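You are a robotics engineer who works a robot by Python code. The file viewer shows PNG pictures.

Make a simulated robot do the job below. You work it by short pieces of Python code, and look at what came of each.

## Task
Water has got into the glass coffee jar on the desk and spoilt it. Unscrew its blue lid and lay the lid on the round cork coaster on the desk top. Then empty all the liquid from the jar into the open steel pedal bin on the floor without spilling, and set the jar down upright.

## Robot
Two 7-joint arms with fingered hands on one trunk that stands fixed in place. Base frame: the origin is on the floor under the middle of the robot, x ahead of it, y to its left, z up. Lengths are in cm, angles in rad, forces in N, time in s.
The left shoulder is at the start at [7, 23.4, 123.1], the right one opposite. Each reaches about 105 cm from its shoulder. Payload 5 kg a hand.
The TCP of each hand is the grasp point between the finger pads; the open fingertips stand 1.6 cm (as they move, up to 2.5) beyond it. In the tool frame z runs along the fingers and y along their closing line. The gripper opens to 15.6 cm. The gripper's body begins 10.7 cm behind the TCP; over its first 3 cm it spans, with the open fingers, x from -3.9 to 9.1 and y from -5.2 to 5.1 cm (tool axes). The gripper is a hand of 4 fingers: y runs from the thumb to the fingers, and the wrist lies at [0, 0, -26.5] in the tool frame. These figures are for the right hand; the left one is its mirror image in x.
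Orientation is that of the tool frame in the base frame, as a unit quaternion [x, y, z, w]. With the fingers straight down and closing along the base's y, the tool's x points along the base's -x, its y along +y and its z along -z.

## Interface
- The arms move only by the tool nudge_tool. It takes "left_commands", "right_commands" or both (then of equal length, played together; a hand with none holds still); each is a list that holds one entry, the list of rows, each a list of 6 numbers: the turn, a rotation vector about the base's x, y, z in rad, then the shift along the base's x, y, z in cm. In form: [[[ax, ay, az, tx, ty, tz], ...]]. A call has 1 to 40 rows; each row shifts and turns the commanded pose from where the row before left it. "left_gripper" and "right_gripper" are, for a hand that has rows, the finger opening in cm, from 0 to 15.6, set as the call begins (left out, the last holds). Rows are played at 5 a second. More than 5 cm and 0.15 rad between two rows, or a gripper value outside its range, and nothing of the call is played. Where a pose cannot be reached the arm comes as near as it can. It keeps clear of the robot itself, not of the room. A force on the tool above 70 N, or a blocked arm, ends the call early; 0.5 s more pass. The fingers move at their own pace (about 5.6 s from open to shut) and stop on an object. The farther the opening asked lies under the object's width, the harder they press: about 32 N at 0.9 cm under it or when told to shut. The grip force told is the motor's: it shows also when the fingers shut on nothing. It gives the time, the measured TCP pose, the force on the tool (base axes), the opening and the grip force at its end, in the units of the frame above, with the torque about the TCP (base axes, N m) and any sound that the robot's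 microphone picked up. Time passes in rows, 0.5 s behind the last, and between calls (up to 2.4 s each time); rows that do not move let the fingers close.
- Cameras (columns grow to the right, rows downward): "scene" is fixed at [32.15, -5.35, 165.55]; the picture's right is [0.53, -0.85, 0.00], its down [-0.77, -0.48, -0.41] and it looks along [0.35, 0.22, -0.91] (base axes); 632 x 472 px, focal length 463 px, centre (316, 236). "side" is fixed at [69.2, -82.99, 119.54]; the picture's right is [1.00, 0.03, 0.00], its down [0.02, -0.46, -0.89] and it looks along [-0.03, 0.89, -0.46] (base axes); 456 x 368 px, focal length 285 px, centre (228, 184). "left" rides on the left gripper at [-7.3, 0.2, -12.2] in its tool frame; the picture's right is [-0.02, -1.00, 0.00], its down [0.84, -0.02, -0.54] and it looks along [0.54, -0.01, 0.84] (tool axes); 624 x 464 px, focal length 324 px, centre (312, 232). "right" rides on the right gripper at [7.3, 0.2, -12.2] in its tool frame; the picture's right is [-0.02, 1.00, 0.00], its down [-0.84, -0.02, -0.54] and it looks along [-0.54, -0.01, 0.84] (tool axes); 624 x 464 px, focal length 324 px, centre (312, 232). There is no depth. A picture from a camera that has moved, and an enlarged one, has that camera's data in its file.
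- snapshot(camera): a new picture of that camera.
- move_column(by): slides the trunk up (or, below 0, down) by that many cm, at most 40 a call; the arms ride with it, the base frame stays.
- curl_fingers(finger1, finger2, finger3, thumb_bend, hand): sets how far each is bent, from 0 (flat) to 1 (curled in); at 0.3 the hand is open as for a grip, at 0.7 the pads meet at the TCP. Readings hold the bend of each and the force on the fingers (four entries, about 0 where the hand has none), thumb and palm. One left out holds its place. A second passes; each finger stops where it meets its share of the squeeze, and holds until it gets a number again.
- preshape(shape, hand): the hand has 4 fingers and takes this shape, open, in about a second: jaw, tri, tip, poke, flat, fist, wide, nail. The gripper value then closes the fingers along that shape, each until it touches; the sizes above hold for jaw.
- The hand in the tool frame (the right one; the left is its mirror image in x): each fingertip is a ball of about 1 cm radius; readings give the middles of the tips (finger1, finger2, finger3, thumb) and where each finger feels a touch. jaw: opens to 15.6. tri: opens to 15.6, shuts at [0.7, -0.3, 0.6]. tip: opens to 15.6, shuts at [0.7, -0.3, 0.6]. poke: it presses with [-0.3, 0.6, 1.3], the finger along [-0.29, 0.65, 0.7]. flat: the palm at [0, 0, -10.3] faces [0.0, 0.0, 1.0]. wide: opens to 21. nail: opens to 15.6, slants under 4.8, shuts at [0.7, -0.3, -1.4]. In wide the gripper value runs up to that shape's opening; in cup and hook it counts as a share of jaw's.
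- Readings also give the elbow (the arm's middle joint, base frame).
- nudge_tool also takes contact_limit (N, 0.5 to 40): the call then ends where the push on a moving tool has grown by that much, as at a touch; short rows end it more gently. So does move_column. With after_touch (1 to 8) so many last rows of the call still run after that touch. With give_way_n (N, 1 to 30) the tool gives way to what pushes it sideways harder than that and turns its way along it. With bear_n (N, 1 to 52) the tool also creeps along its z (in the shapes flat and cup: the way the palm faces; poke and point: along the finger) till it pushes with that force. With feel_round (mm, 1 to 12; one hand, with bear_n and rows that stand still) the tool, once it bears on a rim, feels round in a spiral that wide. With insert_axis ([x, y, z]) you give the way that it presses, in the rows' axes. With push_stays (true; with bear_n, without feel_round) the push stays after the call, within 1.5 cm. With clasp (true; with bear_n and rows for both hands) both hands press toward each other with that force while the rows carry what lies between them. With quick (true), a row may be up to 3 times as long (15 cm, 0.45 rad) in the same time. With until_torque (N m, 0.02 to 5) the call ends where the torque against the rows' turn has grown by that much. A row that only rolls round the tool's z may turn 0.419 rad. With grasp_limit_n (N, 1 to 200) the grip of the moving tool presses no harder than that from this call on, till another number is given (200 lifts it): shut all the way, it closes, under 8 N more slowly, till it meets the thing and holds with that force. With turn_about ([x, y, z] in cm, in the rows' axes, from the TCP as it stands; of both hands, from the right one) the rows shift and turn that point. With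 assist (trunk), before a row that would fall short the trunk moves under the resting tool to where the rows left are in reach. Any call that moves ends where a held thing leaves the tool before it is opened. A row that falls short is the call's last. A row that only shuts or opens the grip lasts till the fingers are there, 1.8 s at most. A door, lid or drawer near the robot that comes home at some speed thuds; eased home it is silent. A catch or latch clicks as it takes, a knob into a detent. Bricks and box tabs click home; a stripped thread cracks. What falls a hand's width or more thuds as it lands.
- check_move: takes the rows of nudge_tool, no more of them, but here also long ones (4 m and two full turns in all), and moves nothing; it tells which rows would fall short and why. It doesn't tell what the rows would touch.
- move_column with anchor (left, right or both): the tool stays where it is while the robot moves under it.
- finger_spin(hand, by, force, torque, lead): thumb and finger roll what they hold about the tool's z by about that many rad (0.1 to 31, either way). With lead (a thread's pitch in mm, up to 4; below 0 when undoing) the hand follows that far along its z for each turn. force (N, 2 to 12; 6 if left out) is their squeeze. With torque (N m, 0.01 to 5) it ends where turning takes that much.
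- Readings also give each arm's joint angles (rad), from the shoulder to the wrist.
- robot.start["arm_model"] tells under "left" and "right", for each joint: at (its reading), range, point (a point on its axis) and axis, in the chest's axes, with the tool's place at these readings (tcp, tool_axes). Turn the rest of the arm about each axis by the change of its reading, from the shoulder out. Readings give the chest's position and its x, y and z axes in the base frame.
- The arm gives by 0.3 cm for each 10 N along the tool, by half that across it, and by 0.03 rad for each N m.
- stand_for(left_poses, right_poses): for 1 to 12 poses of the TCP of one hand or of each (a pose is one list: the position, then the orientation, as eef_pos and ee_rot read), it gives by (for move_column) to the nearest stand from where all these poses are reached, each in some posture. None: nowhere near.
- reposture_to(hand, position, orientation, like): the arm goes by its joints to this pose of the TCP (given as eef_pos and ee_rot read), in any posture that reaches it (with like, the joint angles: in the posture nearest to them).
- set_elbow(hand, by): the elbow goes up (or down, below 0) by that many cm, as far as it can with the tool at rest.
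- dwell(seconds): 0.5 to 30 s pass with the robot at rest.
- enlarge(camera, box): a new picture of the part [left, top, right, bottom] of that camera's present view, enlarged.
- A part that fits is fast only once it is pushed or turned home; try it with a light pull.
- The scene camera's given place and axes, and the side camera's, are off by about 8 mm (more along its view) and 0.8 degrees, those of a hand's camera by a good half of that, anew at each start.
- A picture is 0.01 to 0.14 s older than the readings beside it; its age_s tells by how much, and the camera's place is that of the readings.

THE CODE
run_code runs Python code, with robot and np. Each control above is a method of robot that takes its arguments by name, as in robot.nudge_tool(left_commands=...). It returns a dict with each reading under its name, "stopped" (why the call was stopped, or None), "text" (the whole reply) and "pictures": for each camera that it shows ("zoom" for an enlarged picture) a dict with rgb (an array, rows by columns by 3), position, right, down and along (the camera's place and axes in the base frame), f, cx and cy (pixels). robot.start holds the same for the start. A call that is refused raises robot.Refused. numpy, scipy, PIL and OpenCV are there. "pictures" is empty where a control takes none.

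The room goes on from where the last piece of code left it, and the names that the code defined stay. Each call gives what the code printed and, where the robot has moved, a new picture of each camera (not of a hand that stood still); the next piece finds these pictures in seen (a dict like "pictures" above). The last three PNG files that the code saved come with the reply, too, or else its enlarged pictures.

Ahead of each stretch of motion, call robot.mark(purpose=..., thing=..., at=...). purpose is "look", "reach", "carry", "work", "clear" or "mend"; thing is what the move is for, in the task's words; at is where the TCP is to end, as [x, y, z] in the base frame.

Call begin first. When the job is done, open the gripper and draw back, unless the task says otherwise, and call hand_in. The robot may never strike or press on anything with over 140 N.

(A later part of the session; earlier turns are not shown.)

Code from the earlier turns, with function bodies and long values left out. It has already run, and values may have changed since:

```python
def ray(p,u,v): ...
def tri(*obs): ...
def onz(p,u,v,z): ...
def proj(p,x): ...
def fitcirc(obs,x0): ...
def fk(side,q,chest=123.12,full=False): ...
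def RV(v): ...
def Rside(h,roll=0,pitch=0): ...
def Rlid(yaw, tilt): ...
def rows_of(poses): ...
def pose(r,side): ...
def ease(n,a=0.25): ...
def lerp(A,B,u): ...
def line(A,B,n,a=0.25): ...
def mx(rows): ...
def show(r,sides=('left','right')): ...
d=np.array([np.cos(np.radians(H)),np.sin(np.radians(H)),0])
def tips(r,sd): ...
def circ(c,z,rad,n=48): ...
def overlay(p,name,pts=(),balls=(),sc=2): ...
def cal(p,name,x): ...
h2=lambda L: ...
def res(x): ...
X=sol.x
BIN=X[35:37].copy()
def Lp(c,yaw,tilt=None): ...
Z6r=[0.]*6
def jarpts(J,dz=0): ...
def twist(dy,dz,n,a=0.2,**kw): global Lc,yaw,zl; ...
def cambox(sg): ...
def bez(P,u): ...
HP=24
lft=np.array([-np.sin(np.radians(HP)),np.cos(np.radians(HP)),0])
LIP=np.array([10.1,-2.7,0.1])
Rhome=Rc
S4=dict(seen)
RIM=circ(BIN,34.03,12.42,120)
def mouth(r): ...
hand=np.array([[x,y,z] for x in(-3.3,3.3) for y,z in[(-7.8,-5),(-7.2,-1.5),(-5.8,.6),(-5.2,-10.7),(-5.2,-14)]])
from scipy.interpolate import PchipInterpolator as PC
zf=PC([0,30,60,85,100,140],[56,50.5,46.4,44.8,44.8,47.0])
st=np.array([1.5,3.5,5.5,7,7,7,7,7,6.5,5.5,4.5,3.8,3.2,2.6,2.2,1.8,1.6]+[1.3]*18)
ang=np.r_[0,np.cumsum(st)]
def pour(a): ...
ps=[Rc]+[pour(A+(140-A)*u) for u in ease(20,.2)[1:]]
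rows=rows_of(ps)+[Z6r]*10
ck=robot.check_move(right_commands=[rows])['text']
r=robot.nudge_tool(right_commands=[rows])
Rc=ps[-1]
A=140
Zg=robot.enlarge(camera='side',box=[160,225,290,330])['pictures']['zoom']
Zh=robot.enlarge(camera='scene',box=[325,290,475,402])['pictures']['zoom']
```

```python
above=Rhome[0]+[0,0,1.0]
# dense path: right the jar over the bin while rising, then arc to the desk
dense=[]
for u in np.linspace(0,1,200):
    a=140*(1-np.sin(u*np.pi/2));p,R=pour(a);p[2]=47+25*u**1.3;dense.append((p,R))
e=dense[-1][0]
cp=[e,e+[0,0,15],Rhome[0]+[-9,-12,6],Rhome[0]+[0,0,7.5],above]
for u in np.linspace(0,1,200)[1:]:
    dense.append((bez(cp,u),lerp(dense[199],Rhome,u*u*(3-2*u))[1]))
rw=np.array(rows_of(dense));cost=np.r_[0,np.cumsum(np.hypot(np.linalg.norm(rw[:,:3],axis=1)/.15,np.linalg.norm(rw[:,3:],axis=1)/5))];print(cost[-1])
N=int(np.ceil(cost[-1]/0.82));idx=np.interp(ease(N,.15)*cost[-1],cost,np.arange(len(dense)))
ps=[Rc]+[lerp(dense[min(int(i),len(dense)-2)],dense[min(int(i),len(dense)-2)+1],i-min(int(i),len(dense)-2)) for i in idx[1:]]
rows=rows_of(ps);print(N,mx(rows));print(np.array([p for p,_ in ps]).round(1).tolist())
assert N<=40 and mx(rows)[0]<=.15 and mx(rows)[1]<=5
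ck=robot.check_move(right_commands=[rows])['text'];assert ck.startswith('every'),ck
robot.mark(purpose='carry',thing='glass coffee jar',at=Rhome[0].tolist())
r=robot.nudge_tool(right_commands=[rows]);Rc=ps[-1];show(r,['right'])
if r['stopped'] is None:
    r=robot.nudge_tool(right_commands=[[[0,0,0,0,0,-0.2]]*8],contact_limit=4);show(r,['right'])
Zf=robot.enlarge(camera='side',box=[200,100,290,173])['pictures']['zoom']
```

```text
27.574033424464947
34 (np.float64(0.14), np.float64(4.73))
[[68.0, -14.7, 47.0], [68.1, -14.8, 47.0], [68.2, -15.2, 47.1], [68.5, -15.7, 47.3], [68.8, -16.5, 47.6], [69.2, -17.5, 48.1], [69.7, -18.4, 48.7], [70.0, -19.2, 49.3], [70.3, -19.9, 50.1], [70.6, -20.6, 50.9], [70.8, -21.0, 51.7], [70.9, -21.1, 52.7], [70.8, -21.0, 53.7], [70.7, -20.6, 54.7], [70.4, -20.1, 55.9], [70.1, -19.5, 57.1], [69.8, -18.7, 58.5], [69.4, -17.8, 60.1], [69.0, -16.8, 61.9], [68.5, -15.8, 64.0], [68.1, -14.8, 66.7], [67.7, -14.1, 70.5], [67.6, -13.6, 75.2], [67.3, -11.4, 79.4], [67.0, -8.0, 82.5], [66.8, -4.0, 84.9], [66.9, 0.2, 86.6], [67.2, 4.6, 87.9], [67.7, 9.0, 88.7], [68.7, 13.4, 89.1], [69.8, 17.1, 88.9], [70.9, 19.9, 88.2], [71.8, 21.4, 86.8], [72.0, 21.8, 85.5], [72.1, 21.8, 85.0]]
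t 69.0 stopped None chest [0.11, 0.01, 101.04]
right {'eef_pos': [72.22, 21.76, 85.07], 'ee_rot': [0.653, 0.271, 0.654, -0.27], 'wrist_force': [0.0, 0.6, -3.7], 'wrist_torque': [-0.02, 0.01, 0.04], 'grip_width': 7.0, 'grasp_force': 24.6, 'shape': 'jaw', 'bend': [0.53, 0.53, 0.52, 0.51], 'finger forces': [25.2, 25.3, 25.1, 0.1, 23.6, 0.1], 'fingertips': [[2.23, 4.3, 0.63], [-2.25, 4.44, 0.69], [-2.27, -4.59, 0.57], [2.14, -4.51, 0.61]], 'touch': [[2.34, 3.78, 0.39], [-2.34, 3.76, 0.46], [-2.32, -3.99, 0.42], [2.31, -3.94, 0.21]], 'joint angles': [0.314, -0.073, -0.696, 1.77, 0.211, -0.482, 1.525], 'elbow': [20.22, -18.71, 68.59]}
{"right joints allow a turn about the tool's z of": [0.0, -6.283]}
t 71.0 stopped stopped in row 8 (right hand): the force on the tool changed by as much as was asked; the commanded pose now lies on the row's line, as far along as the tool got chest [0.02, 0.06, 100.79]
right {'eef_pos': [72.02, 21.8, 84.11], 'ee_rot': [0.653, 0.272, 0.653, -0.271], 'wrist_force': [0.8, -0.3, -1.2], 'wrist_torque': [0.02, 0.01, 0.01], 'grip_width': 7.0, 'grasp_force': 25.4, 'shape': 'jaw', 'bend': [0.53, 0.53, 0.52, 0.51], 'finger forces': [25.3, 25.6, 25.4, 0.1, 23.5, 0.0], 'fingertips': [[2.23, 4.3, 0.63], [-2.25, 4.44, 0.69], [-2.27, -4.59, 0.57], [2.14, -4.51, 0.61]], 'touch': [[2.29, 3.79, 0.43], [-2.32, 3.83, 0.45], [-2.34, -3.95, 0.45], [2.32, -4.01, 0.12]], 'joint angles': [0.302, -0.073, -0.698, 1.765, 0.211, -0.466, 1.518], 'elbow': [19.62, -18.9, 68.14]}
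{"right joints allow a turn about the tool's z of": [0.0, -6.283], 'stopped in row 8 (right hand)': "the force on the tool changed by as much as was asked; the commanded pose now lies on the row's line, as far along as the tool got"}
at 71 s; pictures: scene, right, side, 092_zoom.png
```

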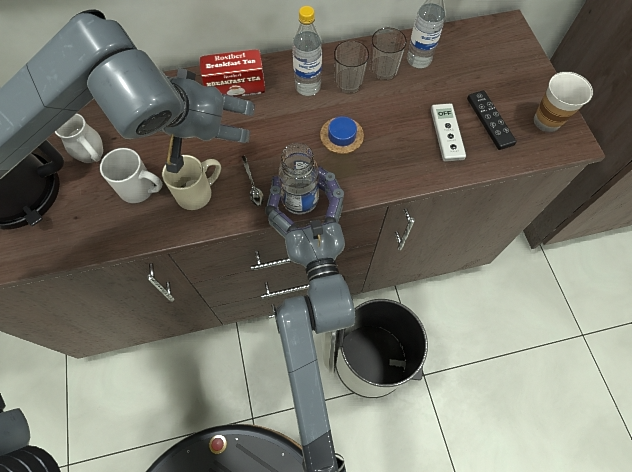

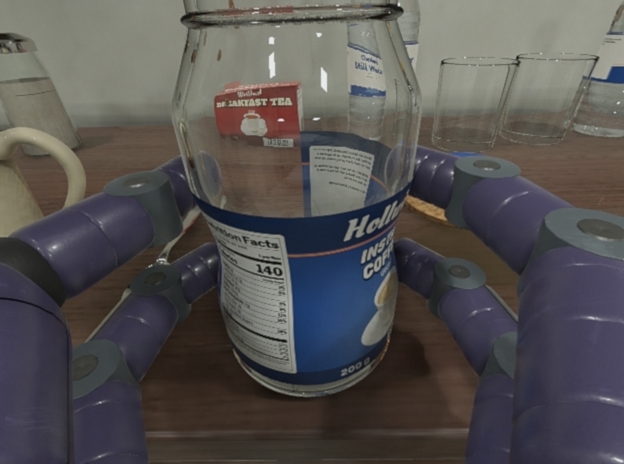

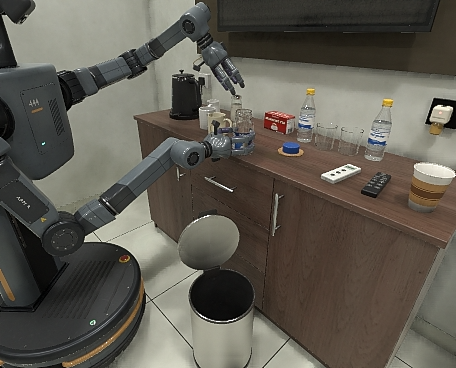

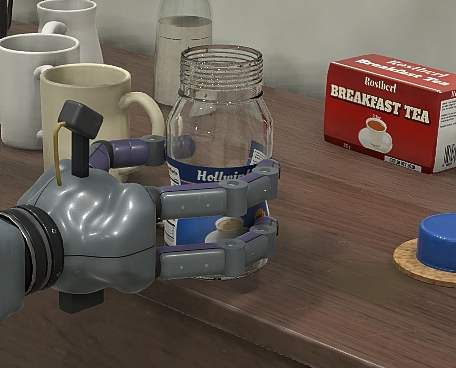

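```python
Rc=(pose(r,'right')[0],Rhome[1]);out=(Rc[0]-14*d+[0,0,3],Rc[1])
rows=[Z6r]*6+rows_of(line(Rc,out,9,.4))
ck=robot.check_move(right_commands=[rows])['text'];assert ck.startswith('every'),ck
robot.mark(purpose='clear',thing='glass coffee jar',at=out[0].tolist())
r=robot.nudge_tool(right_commands=[rows],right_gripper=11.5);show(r)
a=robot.enlarge(camera='scene',box=[250,105,380,225])
b=robot.enlarge(camera='scene',box=[280,260,500,425])
c=robot.enlarge(camera='right',box=[190,0,490,230])
```

```text
t 76.2 stopped None chest [-0.0, 0.06, 100.77]
left {'eef_pos': [67.87, 35.87, 101.07], 'ee_rot': [0.943, 0.142, 0.297, -0.045], 'wrist_force': [0.0, 0.9, 0.5], 'wrist_torque': [-0.04, 0.04, 0.0], 'grip_width': 7.01, 'grasp_force': 0.0, 'shape': 'jaw', 'bend': [0.52, 0.52, 0.52, 0.52], 'finger forces': [0.0, 0.0, 0.0, 0.0, 0.0, 0.1], 'fingertips': [[-2.23, 4.46, 0.65], [2.25, 4.48, 0.57], [2.21, -4.45, 0.54], [-2.18, -4.54, 0.56]], 'joint angles': [1.895, 1.196, -1.405, 1.705, -1.826, 1.587, 2.328], 'elbow': [21.88, 54.91, 106.38]}
right {'eef_pos': [62.36, 11.92, 87.13], 'ee_rot': [0.652, 0.272, 0.654, -0.271], 'wrist_force': [-1.1, -0.3, -0.3], 'wrist_torque': [0.03, 0.01, 0.0], 'grip_width': 11.23, 'grasp_force': 0.0, 'shape': 'jaw', 'bend': [0.41, 0.41, 0.41, 0.42], 'finger forces': [0.0, 0.0, 0.1, 0.0, 0.0, 0.0], 'fingertips': [[2.2, 6.7, 0.55], [-2.18, 6.76, 0.6], [-2.21, -6.66, 0.57], [2.21, -6.66, 0.62]], 'joint angles': [0.068, 0.169, -0.656, 2.224, 0.23, -0.592, 1.552], 'elbow': [11.86, -27.57, 66.28]}
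{"right joints allow a turn about the tool's z of": [0.698, -6.283]}
at 76 s; pictures: scene, right, side, 096_zoom.png, 097_zoom.png, 098_zoom.png
```

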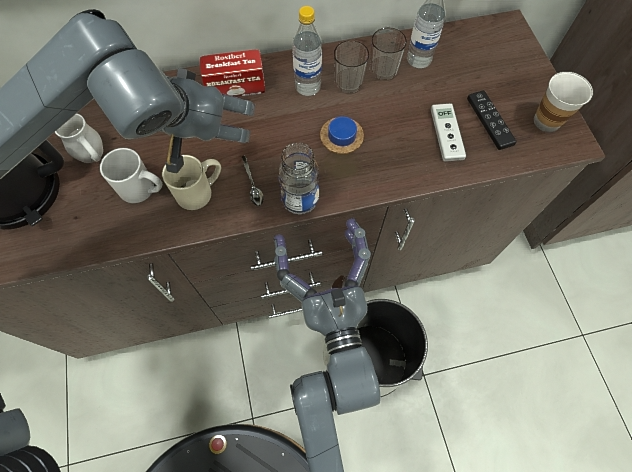

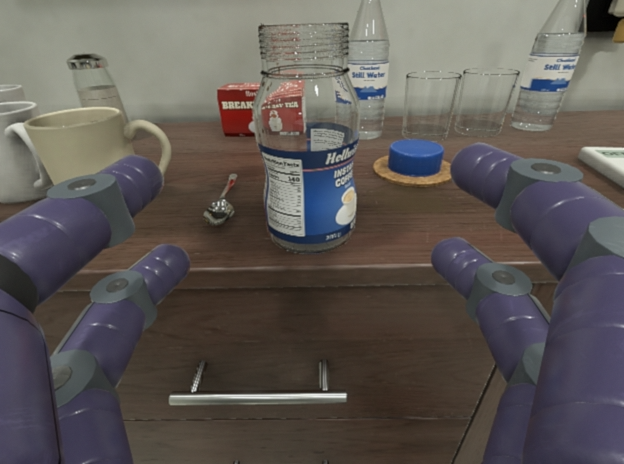

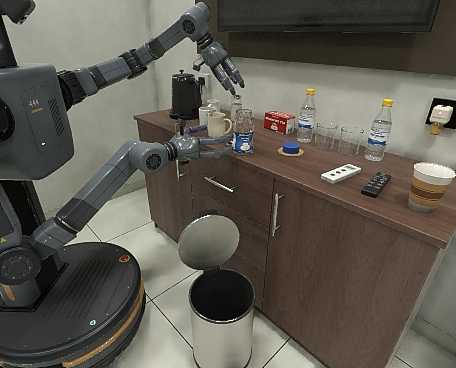

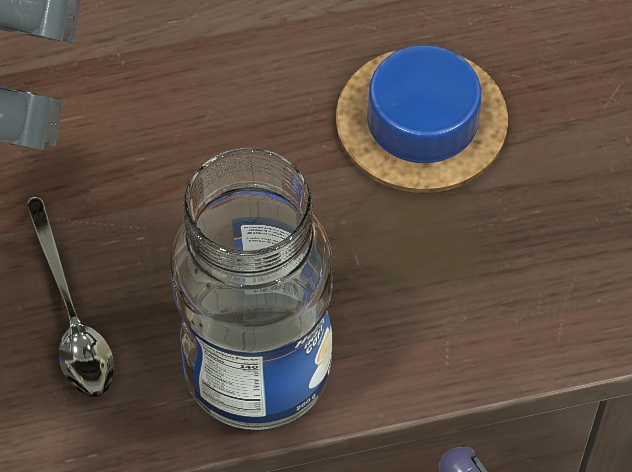

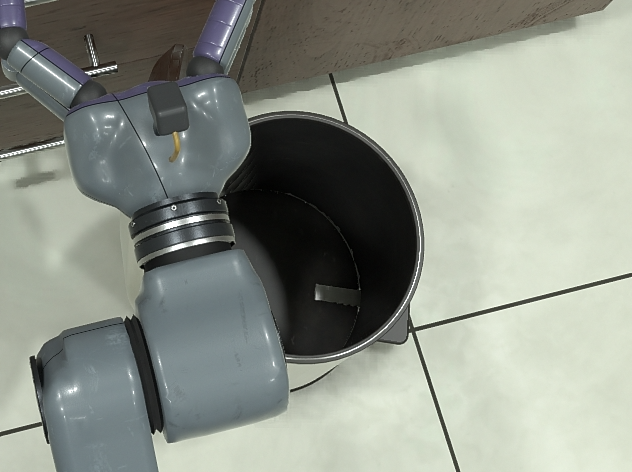

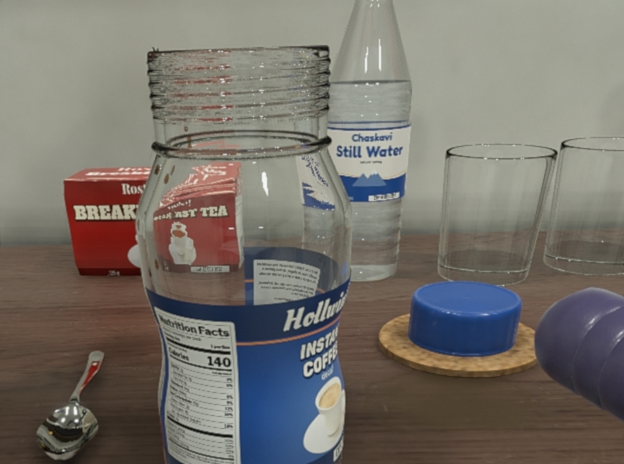

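Request:
hand_in()

```text
Handed in.
```

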